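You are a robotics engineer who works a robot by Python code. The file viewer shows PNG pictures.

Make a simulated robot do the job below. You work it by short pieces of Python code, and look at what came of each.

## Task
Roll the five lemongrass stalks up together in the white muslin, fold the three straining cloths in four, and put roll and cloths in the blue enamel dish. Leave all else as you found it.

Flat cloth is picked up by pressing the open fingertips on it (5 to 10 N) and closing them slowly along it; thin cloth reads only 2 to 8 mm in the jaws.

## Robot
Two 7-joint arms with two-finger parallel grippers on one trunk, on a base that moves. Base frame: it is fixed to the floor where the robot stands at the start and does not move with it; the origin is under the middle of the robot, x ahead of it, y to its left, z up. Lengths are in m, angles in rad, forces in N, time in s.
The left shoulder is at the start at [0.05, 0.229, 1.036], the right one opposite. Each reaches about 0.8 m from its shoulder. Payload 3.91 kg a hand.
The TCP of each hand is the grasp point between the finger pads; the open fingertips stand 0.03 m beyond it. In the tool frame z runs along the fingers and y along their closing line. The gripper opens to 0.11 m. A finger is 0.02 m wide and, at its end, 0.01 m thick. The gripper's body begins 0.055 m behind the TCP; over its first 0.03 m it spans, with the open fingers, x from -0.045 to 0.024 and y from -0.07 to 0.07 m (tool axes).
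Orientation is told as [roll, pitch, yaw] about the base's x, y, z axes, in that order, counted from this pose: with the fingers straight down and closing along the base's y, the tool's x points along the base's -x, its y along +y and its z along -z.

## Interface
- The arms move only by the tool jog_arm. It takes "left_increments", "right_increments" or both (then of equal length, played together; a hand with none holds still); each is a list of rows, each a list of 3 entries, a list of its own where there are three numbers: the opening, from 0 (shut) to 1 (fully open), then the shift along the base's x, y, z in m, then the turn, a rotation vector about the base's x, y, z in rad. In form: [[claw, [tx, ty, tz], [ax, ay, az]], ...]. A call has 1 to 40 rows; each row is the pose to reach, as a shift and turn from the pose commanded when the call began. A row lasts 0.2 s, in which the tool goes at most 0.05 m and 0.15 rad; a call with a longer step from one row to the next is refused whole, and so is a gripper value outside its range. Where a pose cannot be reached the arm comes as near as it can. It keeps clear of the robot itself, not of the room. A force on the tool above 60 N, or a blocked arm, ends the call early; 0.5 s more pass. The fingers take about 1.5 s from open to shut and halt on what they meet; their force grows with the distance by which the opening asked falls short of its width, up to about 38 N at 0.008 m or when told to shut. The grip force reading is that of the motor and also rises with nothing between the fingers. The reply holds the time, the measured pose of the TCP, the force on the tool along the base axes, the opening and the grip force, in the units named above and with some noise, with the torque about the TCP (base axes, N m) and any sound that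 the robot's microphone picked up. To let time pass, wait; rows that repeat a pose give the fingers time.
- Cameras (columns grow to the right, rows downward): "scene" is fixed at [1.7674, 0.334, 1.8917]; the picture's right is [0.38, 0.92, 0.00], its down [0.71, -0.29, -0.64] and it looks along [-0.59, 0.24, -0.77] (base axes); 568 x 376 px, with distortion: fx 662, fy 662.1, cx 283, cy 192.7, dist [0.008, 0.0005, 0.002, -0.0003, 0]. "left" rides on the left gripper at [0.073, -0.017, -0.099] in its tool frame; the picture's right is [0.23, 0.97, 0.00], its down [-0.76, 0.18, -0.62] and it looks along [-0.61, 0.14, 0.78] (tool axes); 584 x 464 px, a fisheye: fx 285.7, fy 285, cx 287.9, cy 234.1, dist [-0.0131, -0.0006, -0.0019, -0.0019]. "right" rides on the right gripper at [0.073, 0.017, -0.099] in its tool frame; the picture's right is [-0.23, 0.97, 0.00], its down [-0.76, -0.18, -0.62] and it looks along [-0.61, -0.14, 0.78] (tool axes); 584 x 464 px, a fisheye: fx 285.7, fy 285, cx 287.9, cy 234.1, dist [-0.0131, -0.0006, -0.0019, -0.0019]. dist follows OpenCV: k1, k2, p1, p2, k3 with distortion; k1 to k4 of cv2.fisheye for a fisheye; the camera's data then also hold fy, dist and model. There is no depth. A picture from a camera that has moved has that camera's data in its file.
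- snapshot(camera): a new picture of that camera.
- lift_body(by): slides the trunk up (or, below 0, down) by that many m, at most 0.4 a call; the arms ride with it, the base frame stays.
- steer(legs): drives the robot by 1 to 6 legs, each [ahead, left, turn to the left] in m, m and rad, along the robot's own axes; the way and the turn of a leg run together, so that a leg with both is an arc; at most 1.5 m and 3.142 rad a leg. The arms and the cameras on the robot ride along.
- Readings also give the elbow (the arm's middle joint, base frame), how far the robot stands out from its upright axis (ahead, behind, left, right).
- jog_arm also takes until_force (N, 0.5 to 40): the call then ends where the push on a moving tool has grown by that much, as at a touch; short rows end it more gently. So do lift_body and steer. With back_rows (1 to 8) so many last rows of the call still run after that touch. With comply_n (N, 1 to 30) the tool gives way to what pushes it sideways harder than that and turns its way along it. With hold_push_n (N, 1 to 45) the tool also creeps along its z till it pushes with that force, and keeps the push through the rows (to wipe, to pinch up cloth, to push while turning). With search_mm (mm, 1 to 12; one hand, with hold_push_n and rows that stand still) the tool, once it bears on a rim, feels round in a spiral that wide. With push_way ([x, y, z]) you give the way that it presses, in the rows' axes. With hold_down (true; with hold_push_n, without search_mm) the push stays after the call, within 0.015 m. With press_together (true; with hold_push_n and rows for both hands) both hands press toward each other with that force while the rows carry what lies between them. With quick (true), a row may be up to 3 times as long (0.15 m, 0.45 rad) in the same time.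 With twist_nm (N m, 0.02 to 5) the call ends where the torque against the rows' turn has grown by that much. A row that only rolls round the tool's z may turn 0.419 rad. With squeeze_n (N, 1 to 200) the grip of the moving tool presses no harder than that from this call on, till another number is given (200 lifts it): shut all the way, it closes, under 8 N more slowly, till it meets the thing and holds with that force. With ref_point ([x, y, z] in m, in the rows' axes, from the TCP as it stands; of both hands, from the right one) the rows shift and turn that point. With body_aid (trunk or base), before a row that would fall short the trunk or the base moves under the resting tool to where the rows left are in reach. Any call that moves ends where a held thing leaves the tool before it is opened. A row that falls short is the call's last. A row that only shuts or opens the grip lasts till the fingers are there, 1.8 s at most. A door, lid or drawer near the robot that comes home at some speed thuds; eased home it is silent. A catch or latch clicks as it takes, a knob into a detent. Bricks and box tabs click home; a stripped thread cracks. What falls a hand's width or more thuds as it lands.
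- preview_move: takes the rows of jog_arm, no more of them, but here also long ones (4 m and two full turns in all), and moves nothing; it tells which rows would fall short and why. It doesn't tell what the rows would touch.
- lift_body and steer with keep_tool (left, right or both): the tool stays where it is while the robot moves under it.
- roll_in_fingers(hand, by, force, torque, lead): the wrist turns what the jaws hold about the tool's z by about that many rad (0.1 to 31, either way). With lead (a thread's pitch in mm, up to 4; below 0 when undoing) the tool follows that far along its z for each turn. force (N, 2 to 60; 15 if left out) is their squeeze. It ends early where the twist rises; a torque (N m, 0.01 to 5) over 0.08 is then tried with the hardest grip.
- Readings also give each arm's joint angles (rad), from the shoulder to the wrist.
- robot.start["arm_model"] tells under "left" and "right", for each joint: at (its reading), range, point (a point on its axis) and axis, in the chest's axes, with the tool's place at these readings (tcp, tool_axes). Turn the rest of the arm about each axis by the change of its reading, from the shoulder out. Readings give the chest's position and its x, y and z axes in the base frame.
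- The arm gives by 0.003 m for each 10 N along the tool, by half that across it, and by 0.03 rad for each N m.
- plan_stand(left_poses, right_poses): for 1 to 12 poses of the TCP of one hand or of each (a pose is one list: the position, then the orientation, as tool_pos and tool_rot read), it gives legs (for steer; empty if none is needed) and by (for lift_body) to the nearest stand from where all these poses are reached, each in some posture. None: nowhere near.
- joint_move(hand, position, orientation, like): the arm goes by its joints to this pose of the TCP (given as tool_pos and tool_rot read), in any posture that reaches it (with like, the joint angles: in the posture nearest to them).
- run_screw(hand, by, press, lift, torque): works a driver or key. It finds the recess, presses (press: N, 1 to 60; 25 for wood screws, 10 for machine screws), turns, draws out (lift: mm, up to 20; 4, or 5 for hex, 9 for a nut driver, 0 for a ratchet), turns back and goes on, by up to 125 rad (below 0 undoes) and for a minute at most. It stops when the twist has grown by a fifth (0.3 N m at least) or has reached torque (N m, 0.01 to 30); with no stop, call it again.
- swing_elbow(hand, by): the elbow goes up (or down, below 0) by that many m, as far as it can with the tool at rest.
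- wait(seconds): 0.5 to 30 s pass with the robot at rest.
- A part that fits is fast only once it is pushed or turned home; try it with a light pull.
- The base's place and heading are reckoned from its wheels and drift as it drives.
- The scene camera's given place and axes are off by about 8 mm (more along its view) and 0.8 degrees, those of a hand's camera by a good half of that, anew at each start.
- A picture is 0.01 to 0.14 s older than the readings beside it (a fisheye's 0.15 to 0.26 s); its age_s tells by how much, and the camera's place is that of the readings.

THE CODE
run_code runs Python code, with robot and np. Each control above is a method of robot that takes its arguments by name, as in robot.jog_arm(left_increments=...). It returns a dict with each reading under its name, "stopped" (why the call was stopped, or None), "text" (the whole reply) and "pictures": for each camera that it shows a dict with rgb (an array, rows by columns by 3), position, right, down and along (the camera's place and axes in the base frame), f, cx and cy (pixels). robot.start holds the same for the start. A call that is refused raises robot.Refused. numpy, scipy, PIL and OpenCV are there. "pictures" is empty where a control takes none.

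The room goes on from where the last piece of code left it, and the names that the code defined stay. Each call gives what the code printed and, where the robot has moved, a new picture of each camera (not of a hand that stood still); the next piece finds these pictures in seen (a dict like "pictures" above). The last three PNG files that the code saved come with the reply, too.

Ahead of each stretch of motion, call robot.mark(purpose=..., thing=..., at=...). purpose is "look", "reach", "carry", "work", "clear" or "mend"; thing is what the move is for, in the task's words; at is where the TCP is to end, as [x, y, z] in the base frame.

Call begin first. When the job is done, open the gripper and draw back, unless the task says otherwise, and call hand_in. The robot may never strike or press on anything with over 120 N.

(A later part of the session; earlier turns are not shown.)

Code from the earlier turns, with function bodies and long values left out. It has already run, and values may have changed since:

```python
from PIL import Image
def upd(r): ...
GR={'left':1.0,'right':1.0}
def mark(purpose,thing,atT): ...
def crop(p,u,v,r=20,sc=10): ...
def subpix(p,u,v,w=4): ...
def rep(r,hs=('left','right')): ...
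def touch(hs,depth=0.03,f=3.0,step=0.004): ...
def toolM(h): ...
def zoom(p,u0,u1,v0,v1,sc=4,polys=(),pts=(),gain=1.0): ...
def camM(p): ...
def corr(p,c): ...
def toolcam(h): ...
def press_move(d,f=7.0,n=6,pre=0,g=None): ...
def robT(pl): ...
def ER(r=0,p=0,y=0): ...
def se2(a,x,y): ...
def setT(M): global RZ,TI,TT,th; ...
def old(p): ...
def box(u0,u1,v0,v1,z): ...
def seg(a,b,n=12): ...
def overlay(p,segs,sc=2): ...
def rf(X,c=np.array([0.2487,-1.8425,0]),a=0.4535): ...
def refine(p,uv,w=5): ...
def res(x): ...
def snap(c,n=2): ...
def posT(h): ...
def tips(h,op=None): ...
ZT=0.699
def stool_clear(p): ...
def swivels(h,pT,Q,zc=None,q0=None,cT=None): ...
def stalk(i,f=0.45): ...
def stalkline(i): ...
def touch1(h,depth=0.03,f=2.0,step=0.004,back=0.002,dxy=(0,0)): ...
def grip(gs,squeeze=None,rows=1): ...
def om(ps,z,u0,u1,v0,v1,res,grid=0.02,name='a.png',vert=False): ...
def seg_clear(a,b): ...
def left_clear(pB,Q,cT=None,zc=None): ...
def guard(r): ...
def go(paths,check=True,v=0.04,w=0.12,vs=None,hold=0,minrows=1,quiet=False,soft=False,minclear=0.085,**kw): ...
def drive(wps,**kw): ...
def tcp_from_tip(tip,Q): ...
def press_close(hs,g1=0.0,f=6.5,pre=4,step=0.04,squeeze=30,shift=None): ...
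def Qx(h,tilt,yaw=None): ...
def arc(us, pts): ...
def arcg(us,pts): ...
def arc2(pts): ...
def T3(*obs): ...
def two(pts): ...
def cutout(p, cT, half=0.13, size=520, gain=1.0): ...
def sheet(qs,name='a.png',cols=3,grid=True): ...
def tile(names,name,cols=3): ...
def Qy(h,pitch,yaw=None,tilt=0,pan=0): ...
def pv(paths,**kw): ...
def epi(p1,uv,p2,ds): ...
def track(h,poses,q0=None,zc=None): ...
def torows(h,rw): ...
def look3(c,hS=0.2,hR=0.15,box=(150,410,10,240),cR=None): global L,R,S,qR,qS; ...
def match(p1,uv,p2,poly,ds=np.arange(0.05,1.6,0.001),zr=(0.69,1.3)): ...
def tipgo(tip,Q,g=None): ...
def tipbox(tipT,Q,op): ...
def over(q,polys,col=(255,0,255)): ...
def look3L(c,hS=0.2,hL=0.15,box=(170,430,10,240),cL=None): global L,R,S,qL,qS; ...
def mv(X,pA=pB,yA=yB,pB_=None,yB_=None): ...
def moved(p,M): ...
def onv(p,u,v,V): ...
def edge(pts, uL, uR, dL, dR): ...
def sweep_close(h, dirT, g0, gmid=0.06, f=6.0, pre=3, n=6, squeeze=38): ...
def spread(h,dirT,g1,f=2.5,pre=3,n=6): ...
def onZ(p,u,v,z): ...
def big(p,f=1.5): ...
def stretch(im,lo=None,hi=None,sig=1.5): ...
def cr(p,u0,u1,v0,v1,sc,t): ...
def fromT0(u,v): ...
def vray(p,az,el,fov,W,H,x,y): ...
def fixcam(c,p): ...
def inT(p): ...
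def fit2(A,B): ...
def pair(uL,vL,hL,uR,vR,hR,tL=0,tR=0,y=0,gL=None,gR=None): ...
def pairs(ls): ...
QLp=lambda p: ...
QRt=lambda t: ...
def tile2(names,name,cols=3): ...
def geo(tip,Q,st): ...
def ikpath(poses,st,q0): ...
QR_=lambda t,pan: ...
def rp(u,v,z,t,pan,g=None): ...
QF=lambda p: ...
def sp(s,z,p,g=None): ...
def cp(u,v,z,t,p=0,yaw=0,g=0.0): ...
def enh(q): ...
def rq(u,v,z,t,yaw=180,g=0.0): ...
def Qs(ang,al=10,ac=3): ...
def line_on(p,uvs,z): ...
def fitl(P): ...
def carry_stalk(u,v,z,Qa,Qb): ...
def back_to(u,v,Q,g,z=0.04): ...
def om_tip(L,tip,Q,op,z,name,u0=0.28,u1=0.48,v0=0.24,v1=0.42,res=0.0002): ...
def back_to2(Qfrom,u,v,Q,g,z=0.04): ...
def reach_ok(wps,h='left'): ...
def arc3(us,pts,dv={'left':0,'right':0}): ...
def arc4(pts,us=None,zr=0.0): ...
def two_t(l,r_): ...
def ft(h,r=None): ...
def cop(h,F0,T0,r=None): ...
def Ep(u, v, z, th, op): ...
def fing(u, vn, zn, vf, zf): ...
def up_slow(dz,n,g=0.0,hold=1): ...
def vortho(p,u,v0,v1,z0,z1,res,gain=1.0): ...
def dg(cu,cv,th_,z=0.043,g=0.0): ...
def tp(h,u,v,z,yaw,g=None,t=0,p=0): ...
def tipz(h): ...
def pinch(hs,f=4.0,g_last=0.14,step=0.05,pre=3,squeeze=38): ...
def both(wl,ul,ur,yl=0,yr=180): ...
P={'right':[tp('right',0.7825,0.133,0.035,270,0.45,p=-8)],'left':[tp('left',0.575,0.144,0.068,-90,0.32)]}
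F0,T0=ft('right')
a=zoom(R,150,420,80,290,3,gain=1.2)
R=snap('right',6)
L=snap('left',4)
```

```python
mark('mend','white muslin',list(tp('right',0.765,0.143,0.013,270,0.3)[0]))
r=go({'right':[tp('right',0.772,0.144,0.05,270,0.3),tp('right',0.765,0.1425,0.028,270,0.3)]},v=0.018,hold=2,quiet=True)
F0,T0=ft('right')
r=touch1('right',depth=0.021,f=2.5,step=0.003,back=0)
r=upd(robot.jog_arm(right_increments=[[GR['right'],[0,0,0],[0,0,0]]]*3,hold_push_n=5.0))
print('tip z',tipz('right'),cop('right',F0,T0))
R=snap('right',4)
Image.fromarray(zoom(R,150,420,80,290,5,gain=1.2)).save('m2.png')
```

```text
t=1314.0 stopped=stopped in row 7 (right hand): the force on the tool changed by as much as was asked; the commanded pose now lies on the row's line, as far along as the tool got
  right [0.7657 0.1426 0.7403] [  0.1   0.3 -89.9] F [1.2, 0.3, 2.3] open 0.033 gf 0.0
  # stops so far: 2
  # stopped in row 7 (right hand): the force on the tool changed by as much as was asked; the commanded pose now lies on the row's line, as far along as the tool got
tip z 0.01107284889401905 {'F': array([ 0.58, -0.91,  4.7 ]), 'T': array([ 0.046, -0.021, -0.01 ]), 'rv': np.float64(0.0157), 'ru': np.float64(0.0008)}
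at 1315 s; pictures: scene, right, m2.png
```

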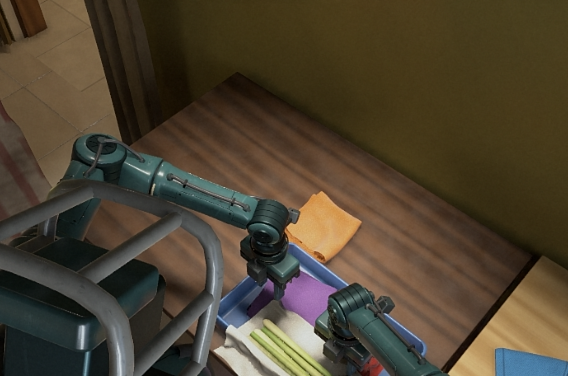

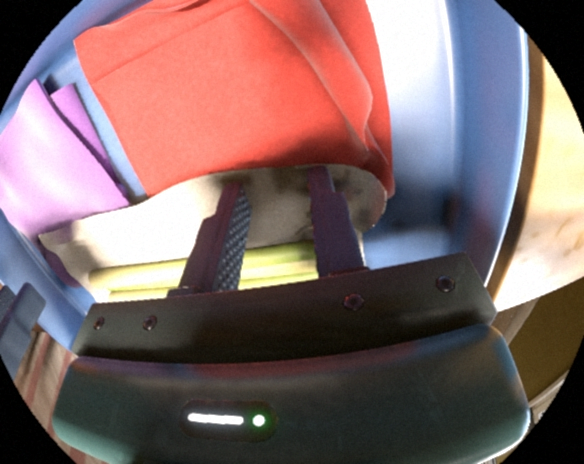

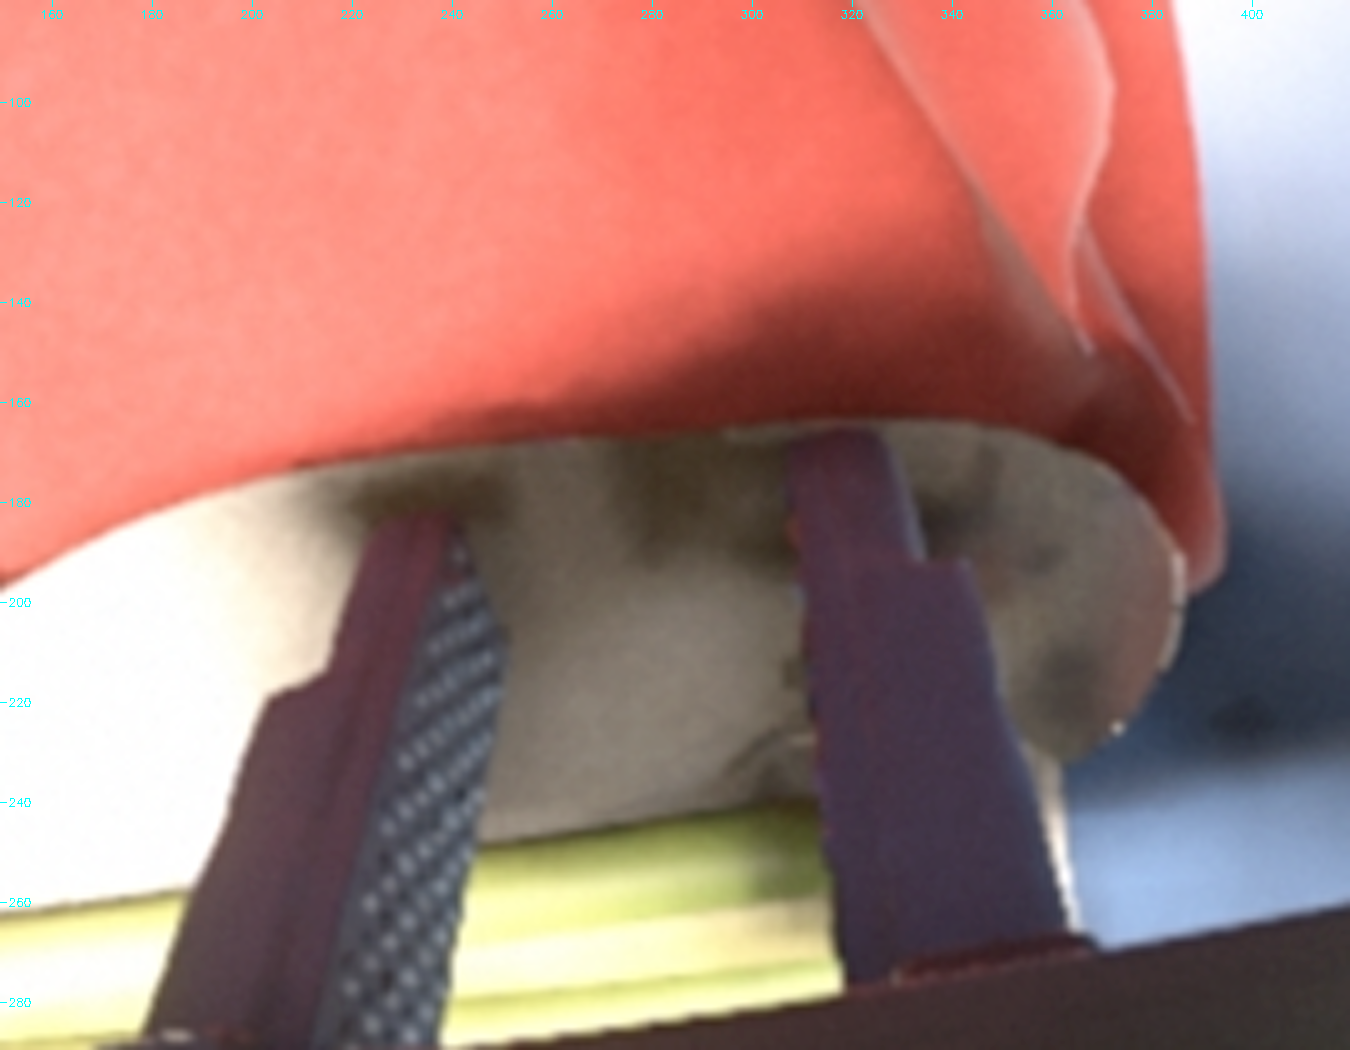

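```python
from PIL import Image
ps=snap('scene');pl=snap('left');pr=snap('right')
Image.fromarray(ps['rgb']).resize((1136,752),Image.LANCZOS).save('m1.png')
Image.fromarray(pl['rgb']).resize((1168,928),Image.LANCZOS).save('m2.png')
Image.fromarray(pr['rgb']).resize((1168,928),Image.LANCZOS).save('m3.png')
```

```text
at 1315 s; pictures: m1.png, m2.png, m3.png
```

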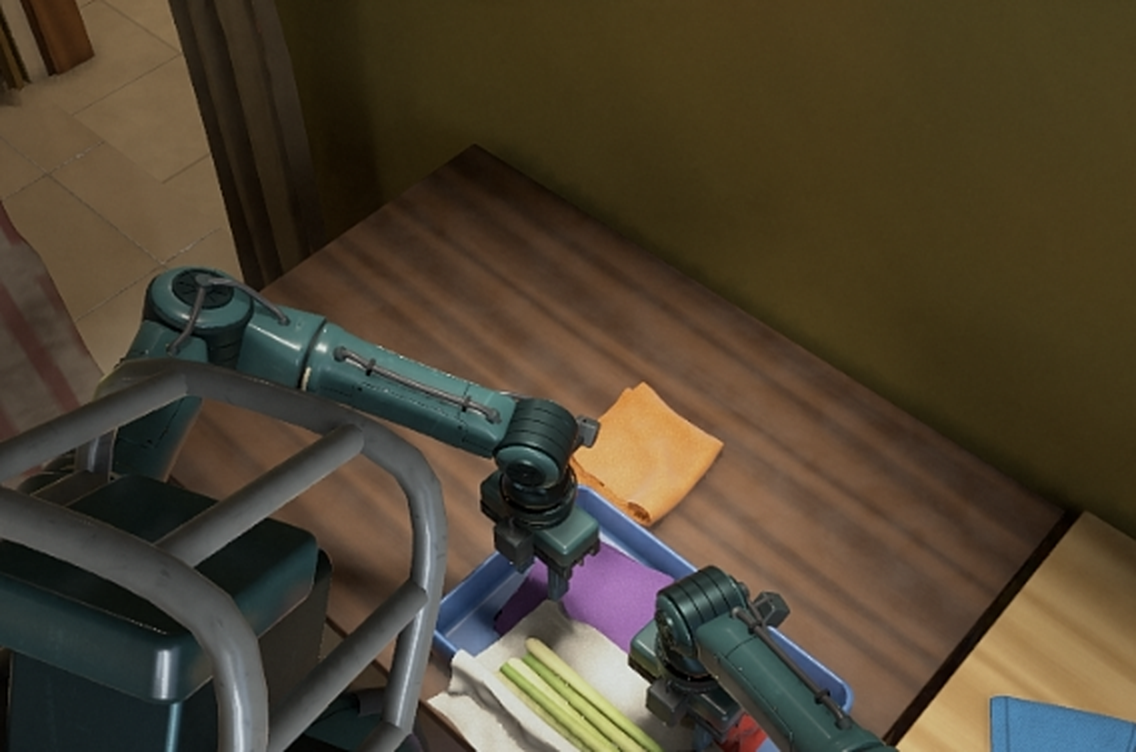

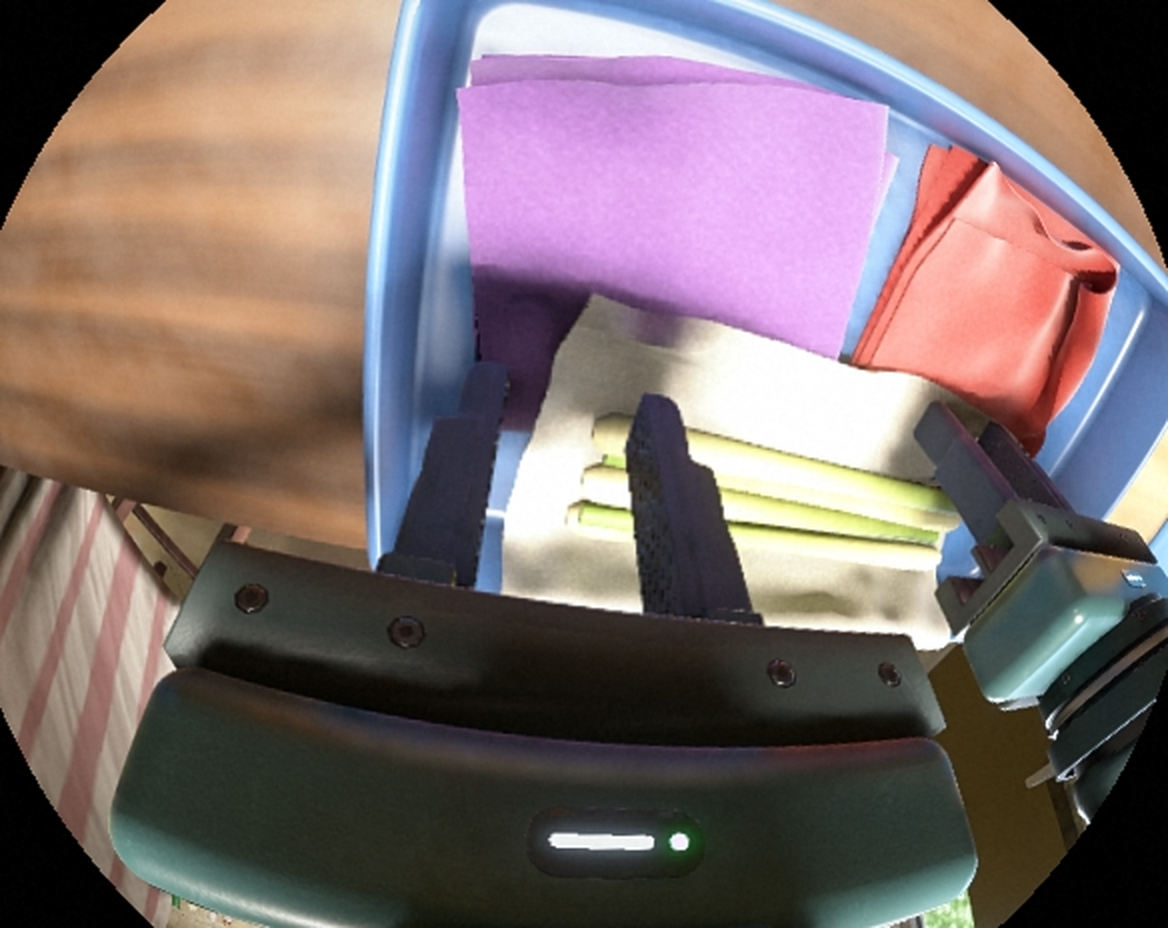

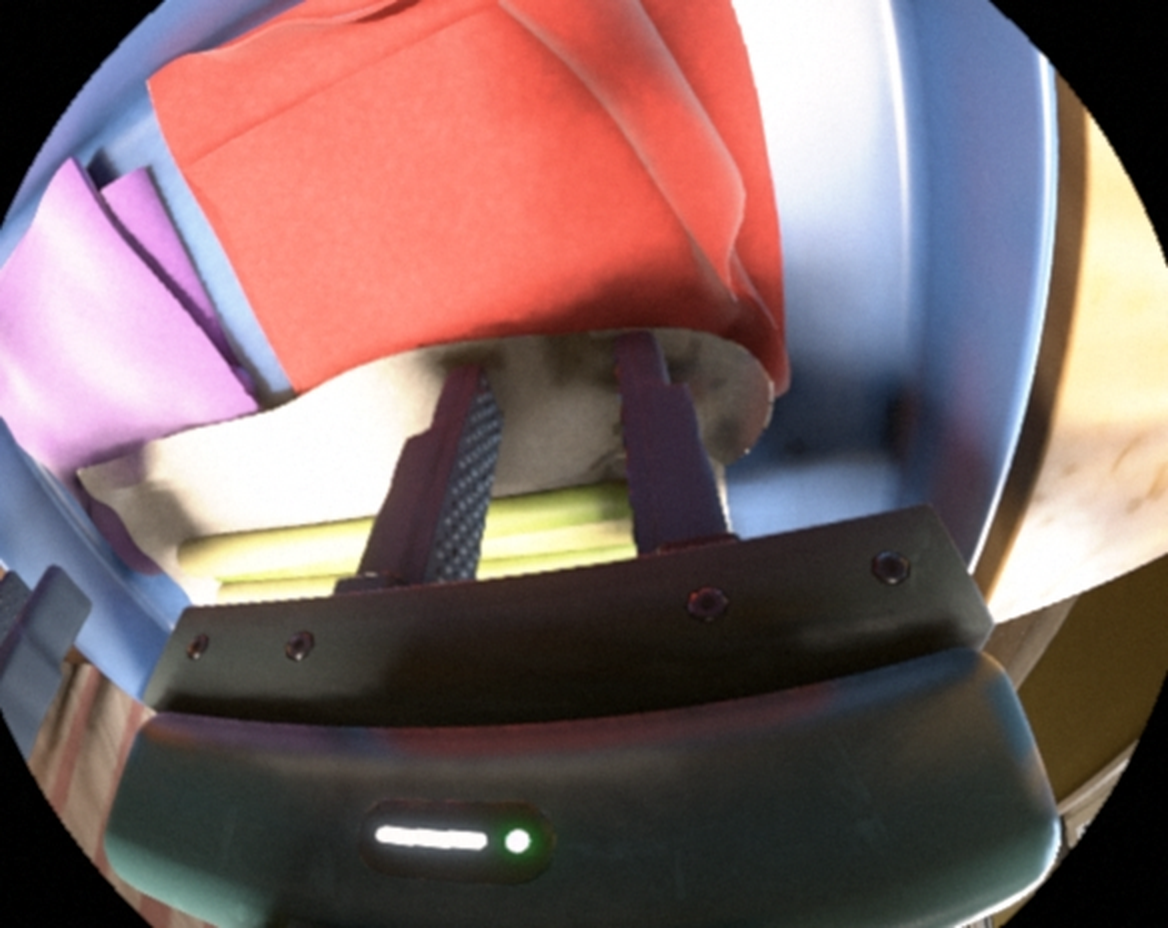

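```python
mark('reach','white muslin',[0.757,0.143,ZT+0.04])
r=sweep_close('right',(-1,0),0.3,gmid=0.14,f=5,pre=1,n=4)
ps=snap('scene');pl=snap('left');pr=snap('right')
Image.fromarray(pl['rgb']).resize((1168,928),Image.LANCZOS).save('m2.png')
Image.fromarray(pr['rgb']).resize((1168,928),Image.LANCZOS).save('m3.png')
```

```text
t=1316.6 stopped=None
  right [0.7559 0.1424 0.7399] [  0.1   0.  -90. ] F [1.2, 0.4, 4.5] open 0.002 gf 35.1
  # stops so far: 2
at 1317 s; pictures: scene, right, m2.png, m3.png
```

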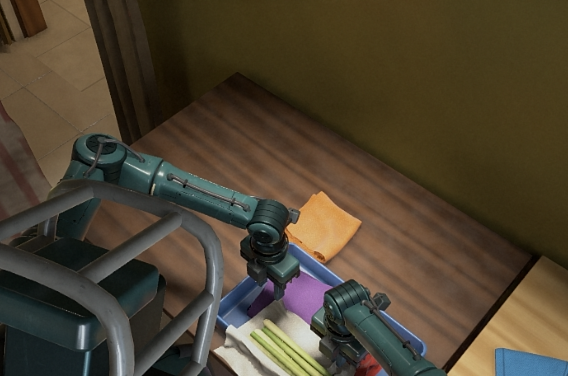

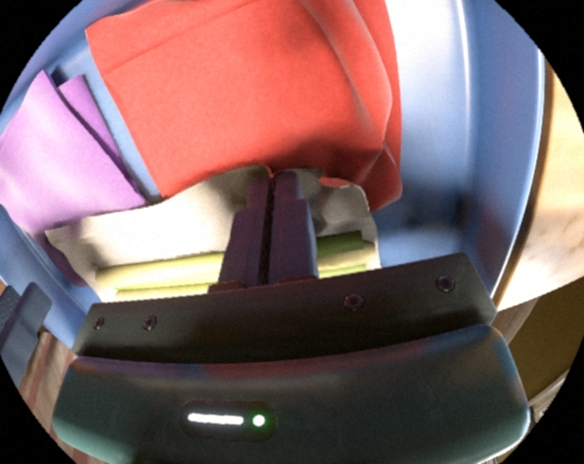

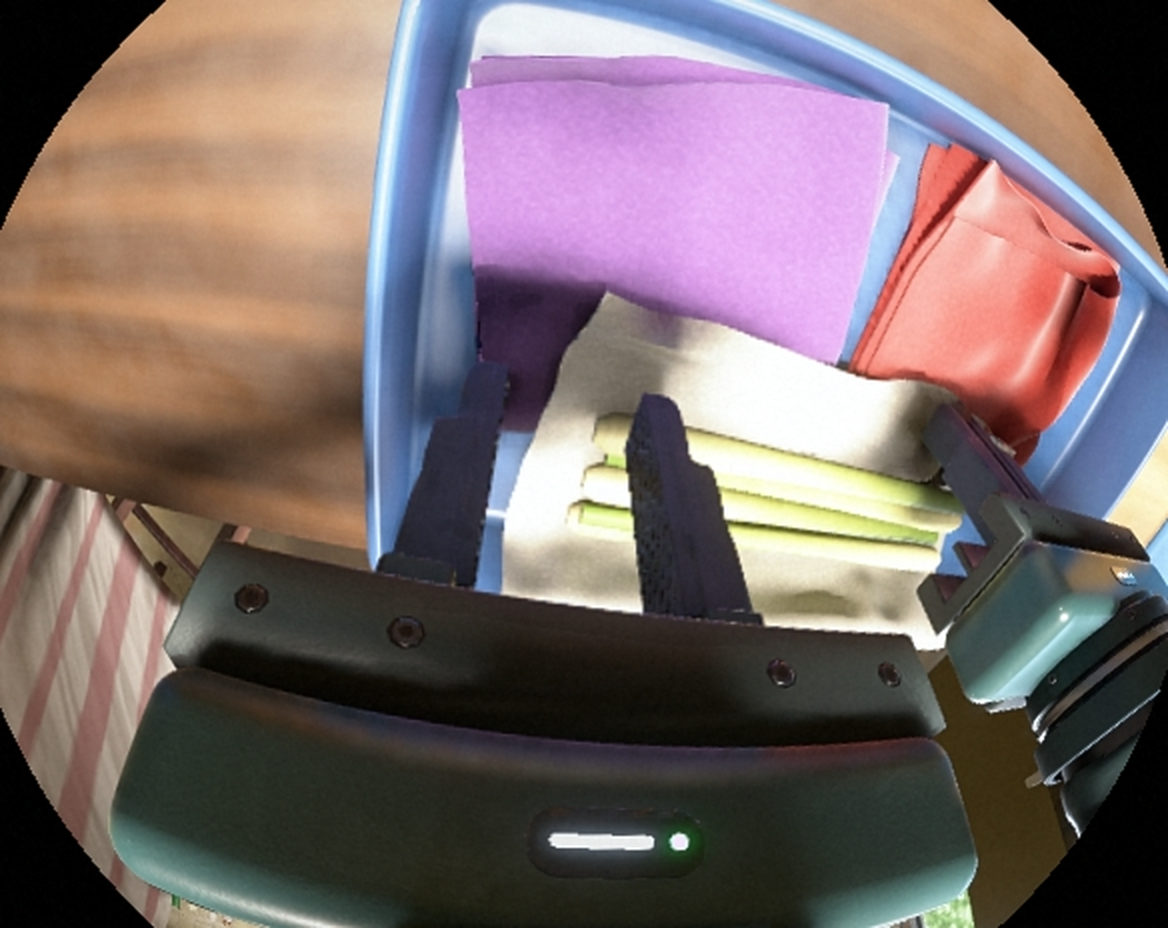

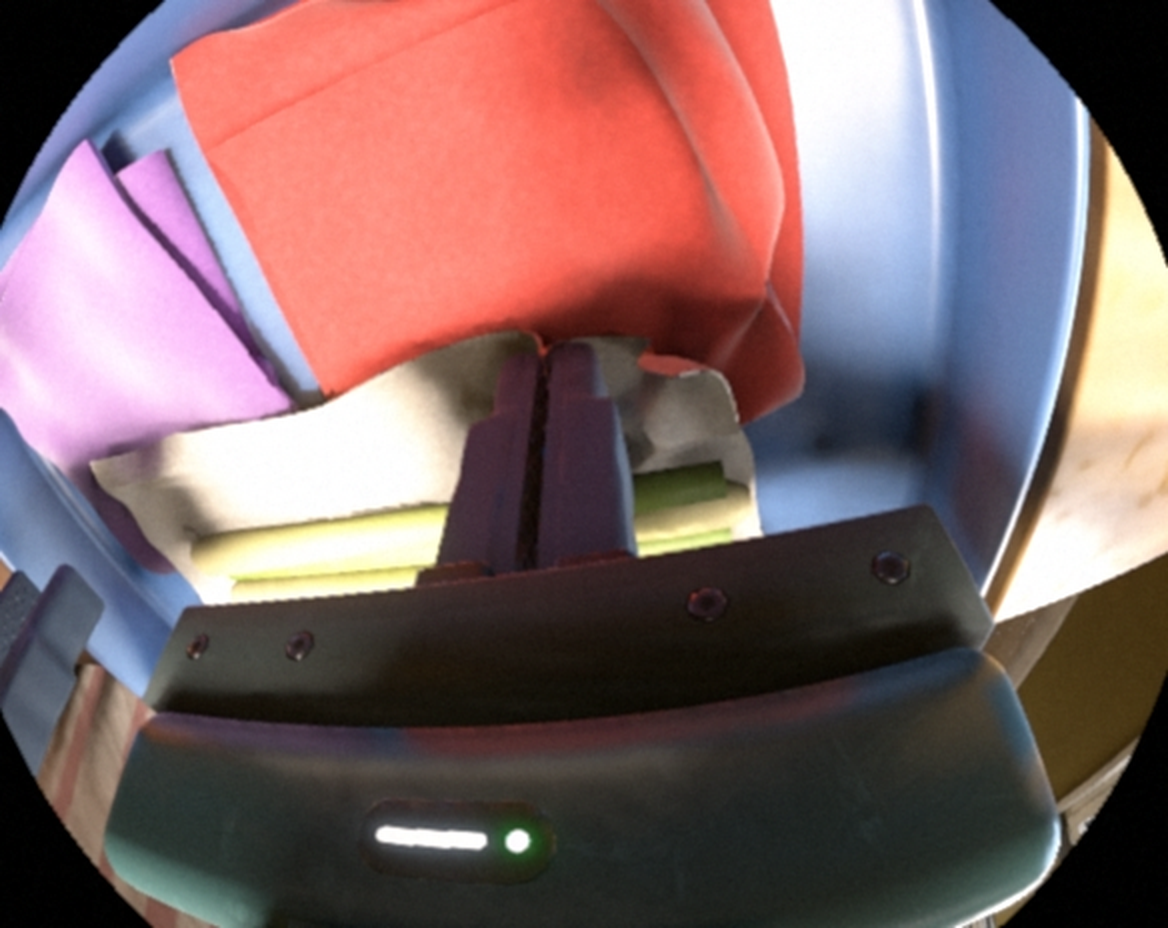

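```python
mark('work','white muslin',[0.765,0.146,ZT+0.055])
r=go({'right':[tp('right',0.757,0.143,0.02,270,0.0,p=4),tp('right',0.759,0.146,0.027,270,0.0,p=13)]},v=0.015,w=0.08)
ps=snap('scene');pl=snap('left');pr=snap('right')
Image.fromarray(pl['rgb']).resize((1168,928),Image.LANCZOS).save('m2.png')
Image.fromarray(pr['rgb']).resize((1168,928),Image.LANCZOS).save('m3.png')
om([pl],0.013+ZT,0.50,0.86,0.02,0.26,0.0004,0.02,'m1.png')
```

```text
t=1317.9 stopped=None
  right [0.7663 0.1455 0.7538] [-12.9   0.1 -89.9] F [0.9, 0.2, 0.3] open 0.002 gf 35.4
  # stops so far: 2
  elbows [ 0.3318 -0.0127  1.071 ] [1.0755 0.0211 1.021 ]
at 1318 s; pictures: scene, right, m2.png, m3.png, m1.png
```

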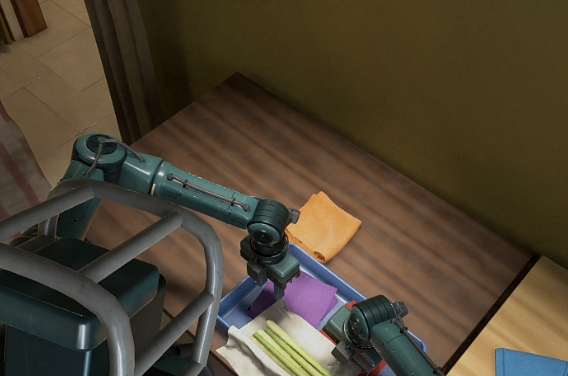

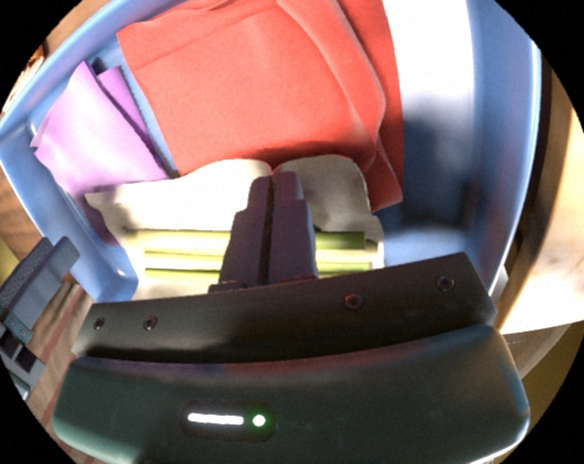

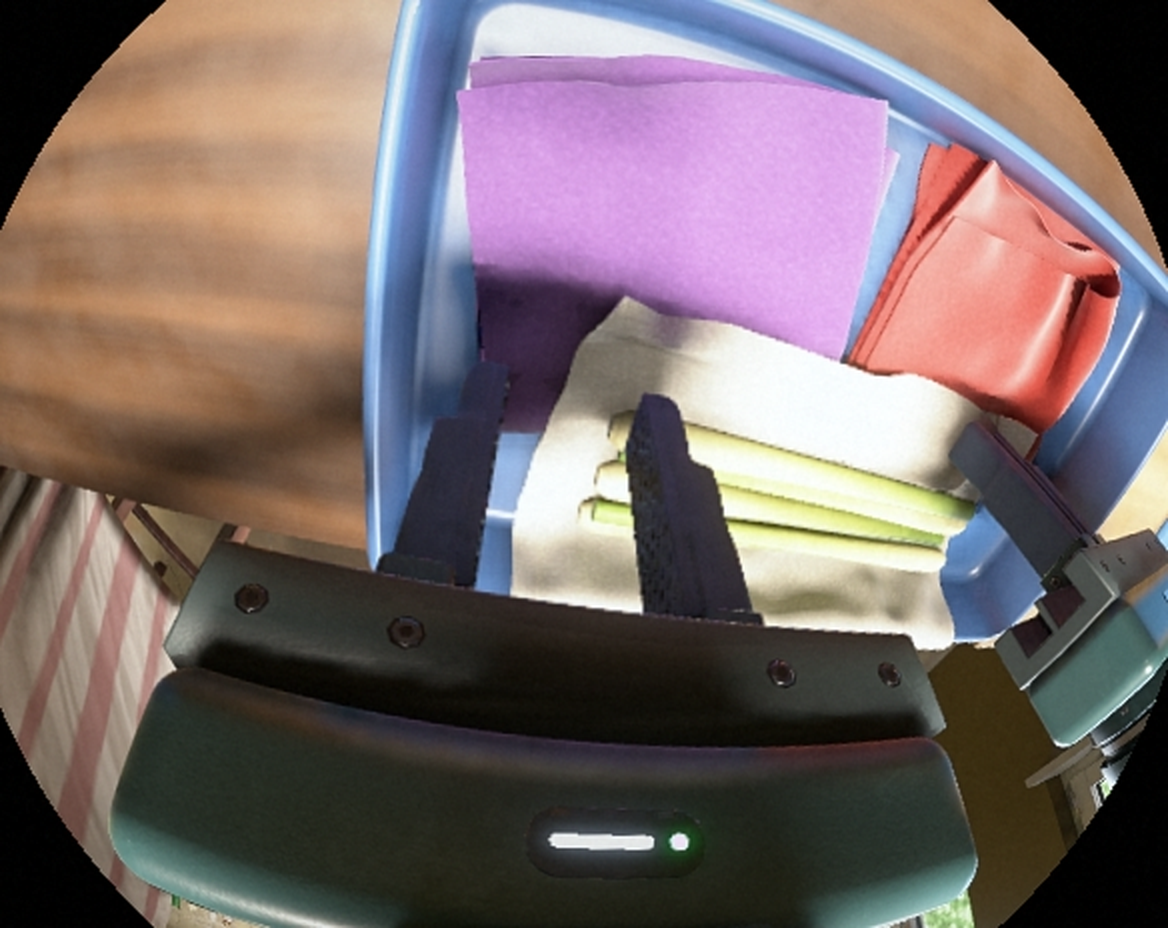

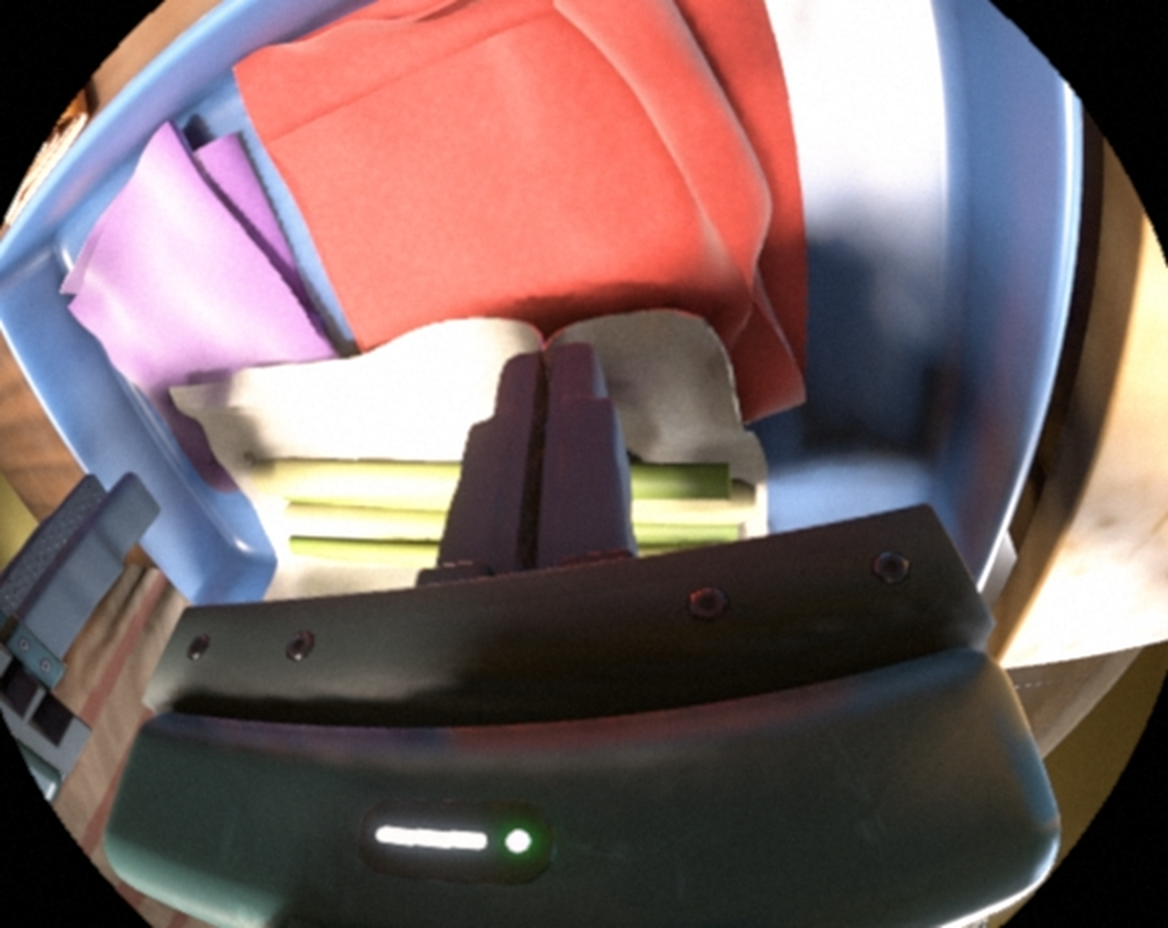

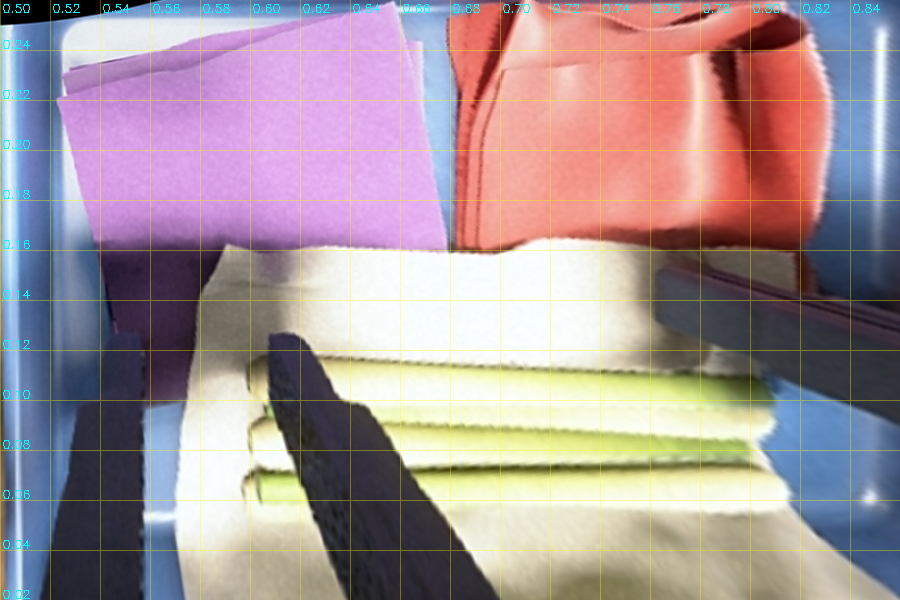

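```python
mark('reach','white muslin',[0.6146,0.146,ZT+0.045])
r=go({'left':[tp('left',0.606,0.146,0.045,-90,0.32),tp('left',0.6146,0.146,0.027,-90,0.32)]},v=0.025)
r=touch1('left',depth=0.018,f=2.0,step=0.003,back=0.001)
pl=snap('left');pr=snap('right')
Image.fromarray(pl['rgb']).resize((1168,928),Image.LANCZOS).save('m2.png')
Image.fromarray(pr['rgb']).resize((1168,928),Image.LANCZOS).save('m3.png')
print(tipz('left'))
```

```text
t=1319.1 stopped=None
  left [0.6146 0.1459 0.7558] [ -0.1  -0.  -89.8] F [-0.5, -0.3, -0.5] open 0.035 gf 0.0
  # stops so far: 2
  elbows [0.3691 0.0047 1.045 ] [1.0747 0.0218 1.021 ]
t=1321.1 stopped=None
  left [0.6146 0.1464 0.7432] [ -0.1   0.1 -89.8] F [-0.6, -0.3, 0.4] open 0.035 gf 0.0
  # a touch in row 6; it went on from row 7
  # stops so far: 2
0.01419999999999999
at 1321 s; pictures: scene, left, m2.png, m3.png
```

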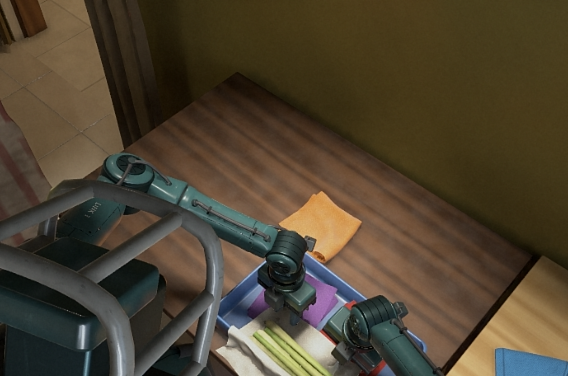

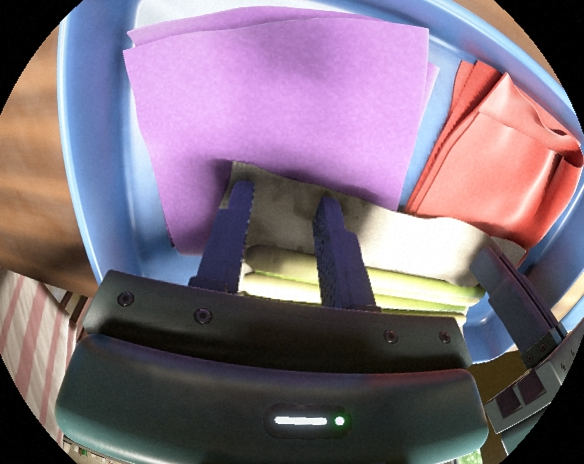

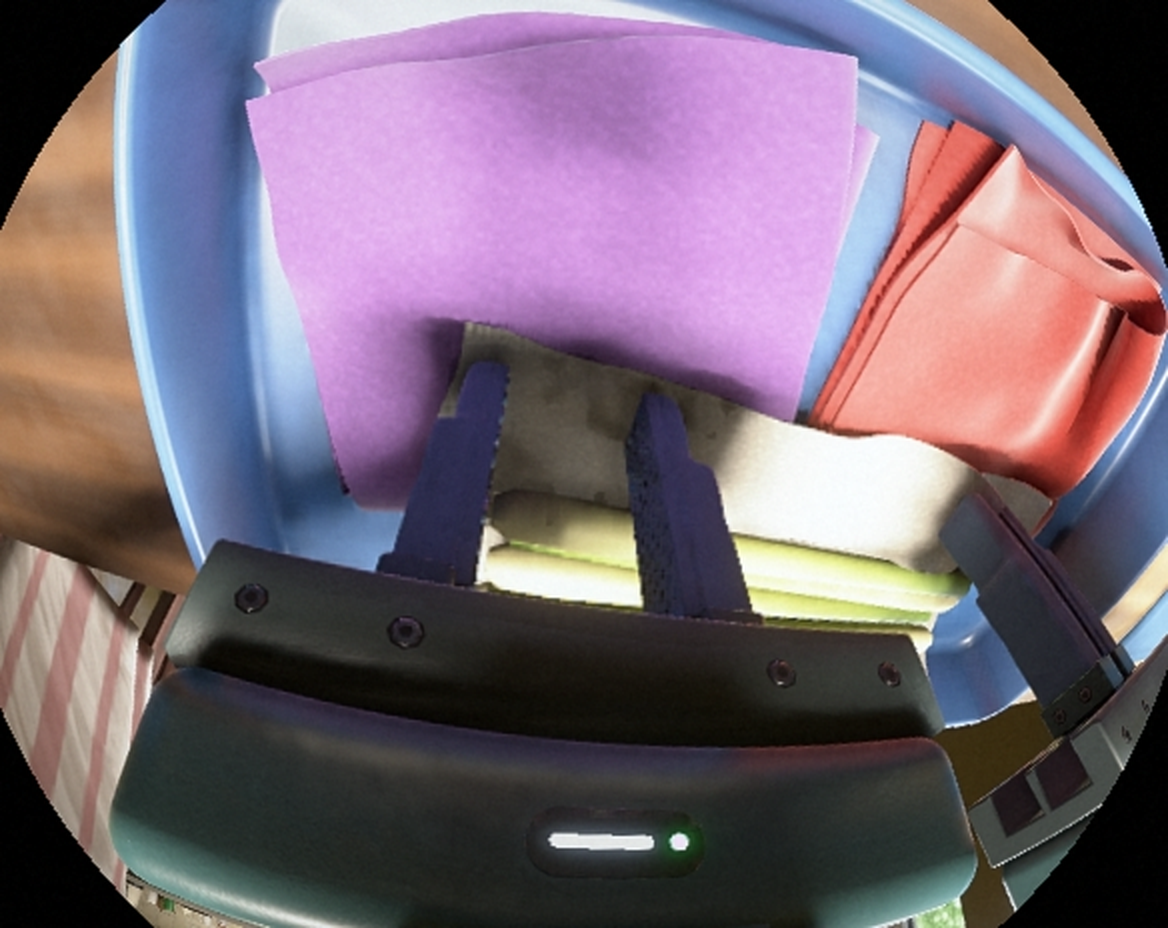

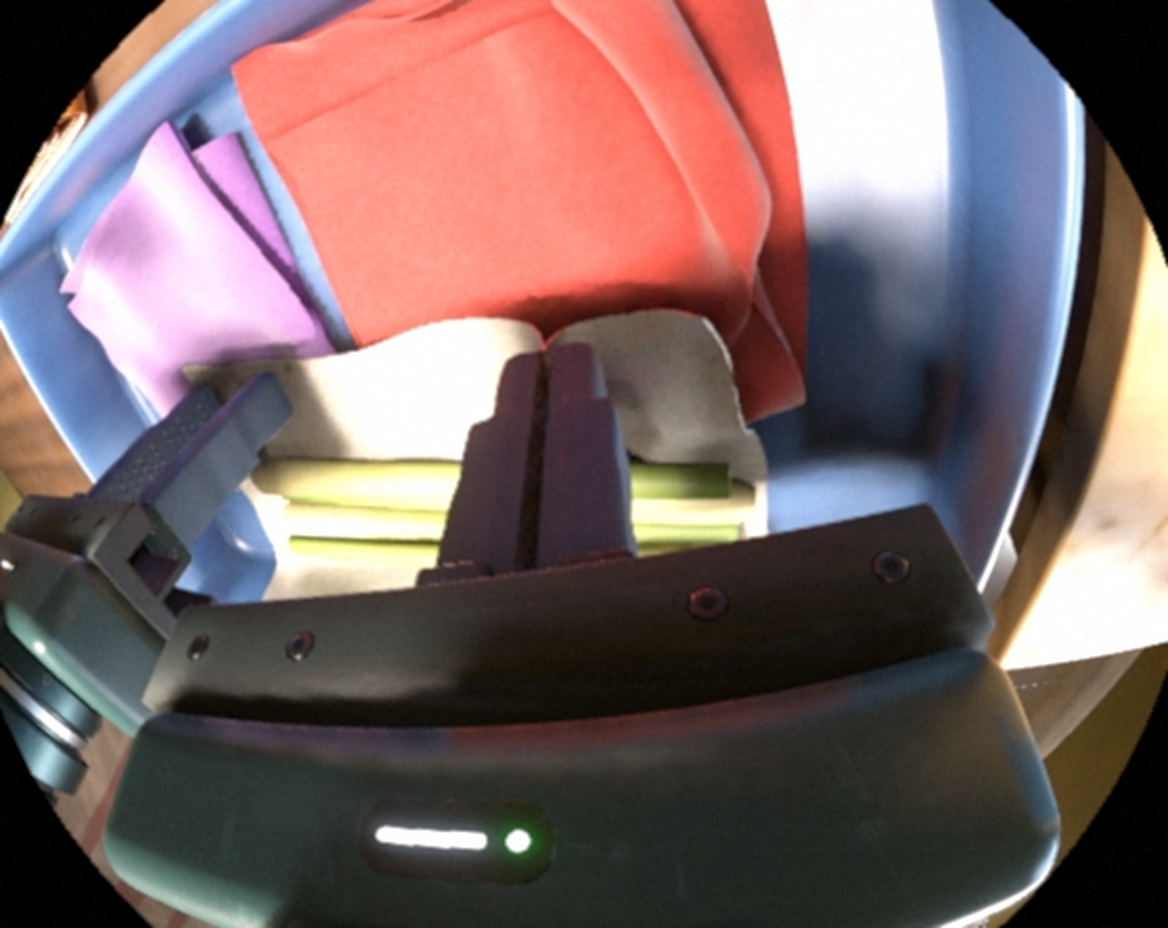

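```python
r=sweep_close('left',(1,0),0.32,gmid=0.14,f=4.5,pre=3,n=5)
pl=snap('left');pr=snap('right')
Image.fromarray(pl['rgb']).resize((1168,928),Image.LANCZOS).save('m2.png')
Image.fromarray(pr['rgb']).resize((1168,928),Image.LANCZOS).save('m3.png')
print(tipz('left'))
```

```text
t=1323.5 stopped=None
  left [0.6257 0.1463 0.7421] [  0.3   0.1 -90.2] F [0.7, 0.6, 4.3] open 0.002 gf 38.2
  # stops so far: 2
0.0131
at 1324 s; pictures: scene, left, m2.png, m3.png
```

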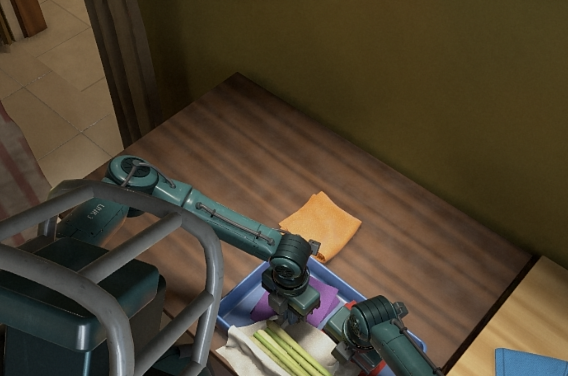

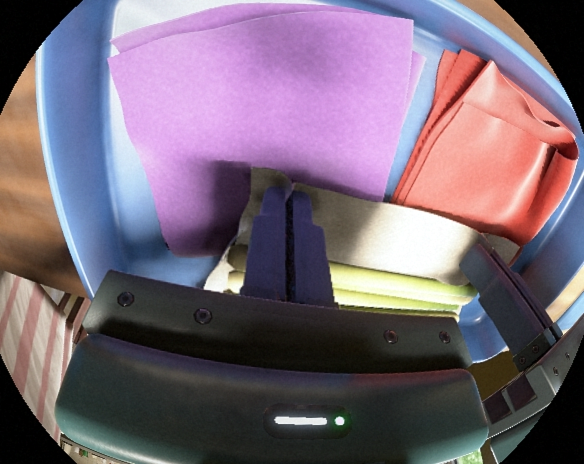

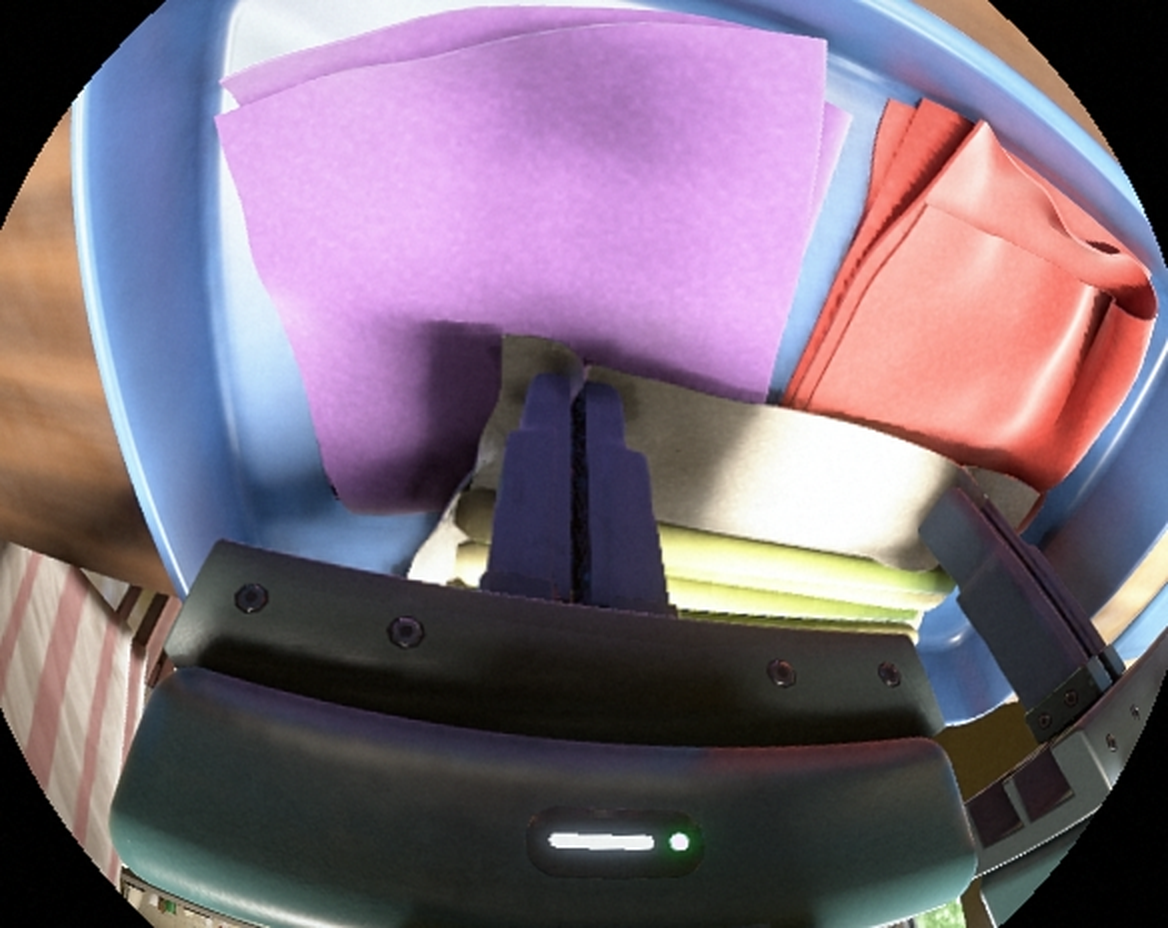

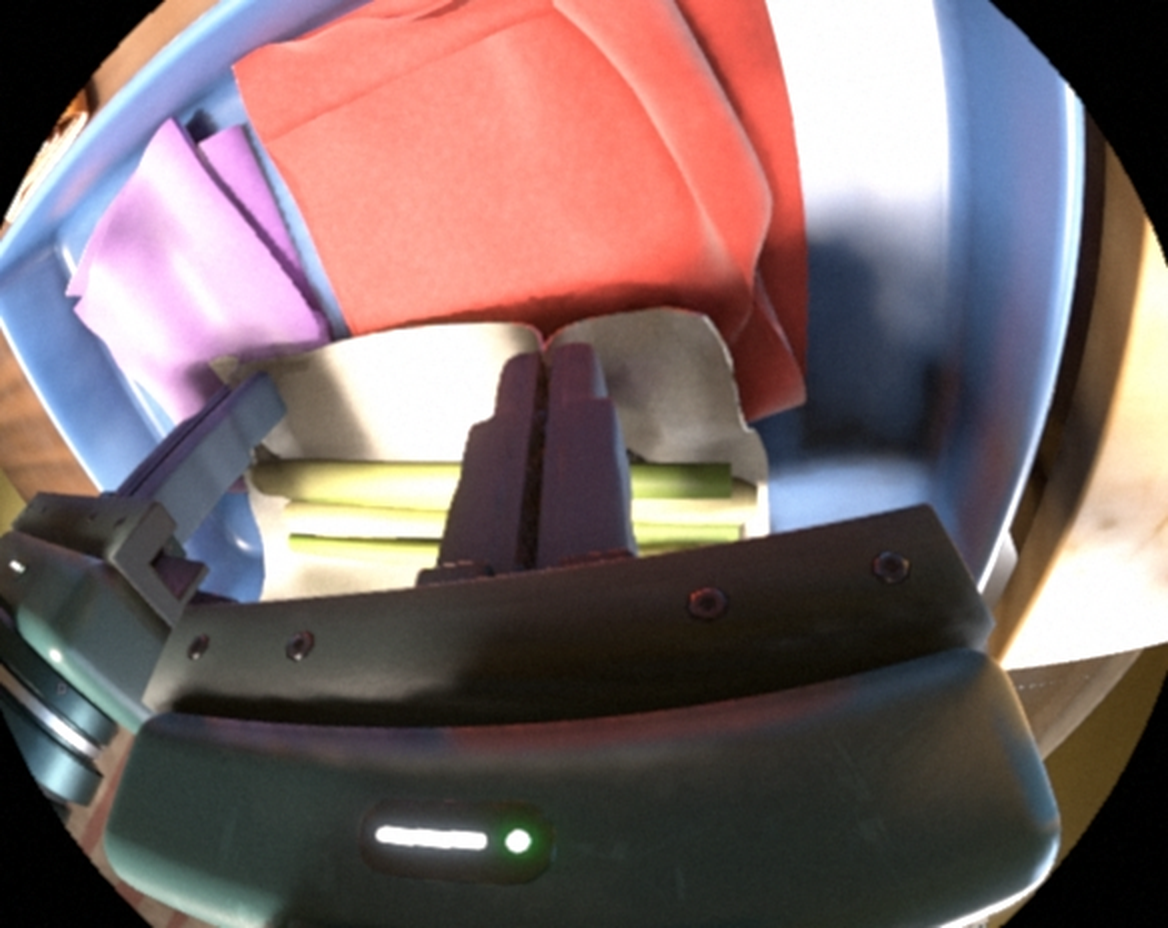

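```python
UL,UR=0.627,0.759
def two(wl,ul=None,ur=None,pL=0,pR=13):
    ul=UL if ul is None else ul; ur=UR if ur is None else ur
    return {'left':[tp('left',ul,v,z+0.005,-90,g,t,pL) for v,z,t,g in wl],'right':[tp('right',ur,v,z,270,g,t,pR) for v,z,t,g in wl]}
mark('work','white muslin',[0.627,0.16,ZT+0.09])
r=go(two([(0.148,0.030,0,0.0),(0.158,0.055,0,0.0)]),v=0.012)
def look3():
    global ps,pl,pr
    ps=snap('scene');pl=snap('left');pr=snap('right')
    Image.fromarray(ps['rgb'][236:376,190:420]).resize((1150,700),Image.LANCZOS).save('m1.png')
    Image.fromarray(pl['rgb']).resize((1168,928),Image.LANCZOS).save('m2.png')
    Image.fromarray(pr['rgb']).resize((1168,928),Image.LANCZOS).save('m3.png')
look3()
```

```text
t=1325.0 stopped=None
  left [0.6259 0.1578 0.7872] [ -0.4  -0.1 -90. ] F [-0.2, 0.2, -0.5] open 0.002 gf 38.2
  right [0.7659 0.1581 0.7834] [-12.9   0.1 -89.9] F [0.5, -0.1, 0.1] open 0.002 gf 35.2
  # stops so far: 2
  elbows [0.3763 0.0129 1.0562] [1.0759 0.0271 1.035 ]
at 1326 s; pictures: scene, right, left, m1.png, m2.png, m3.png
```

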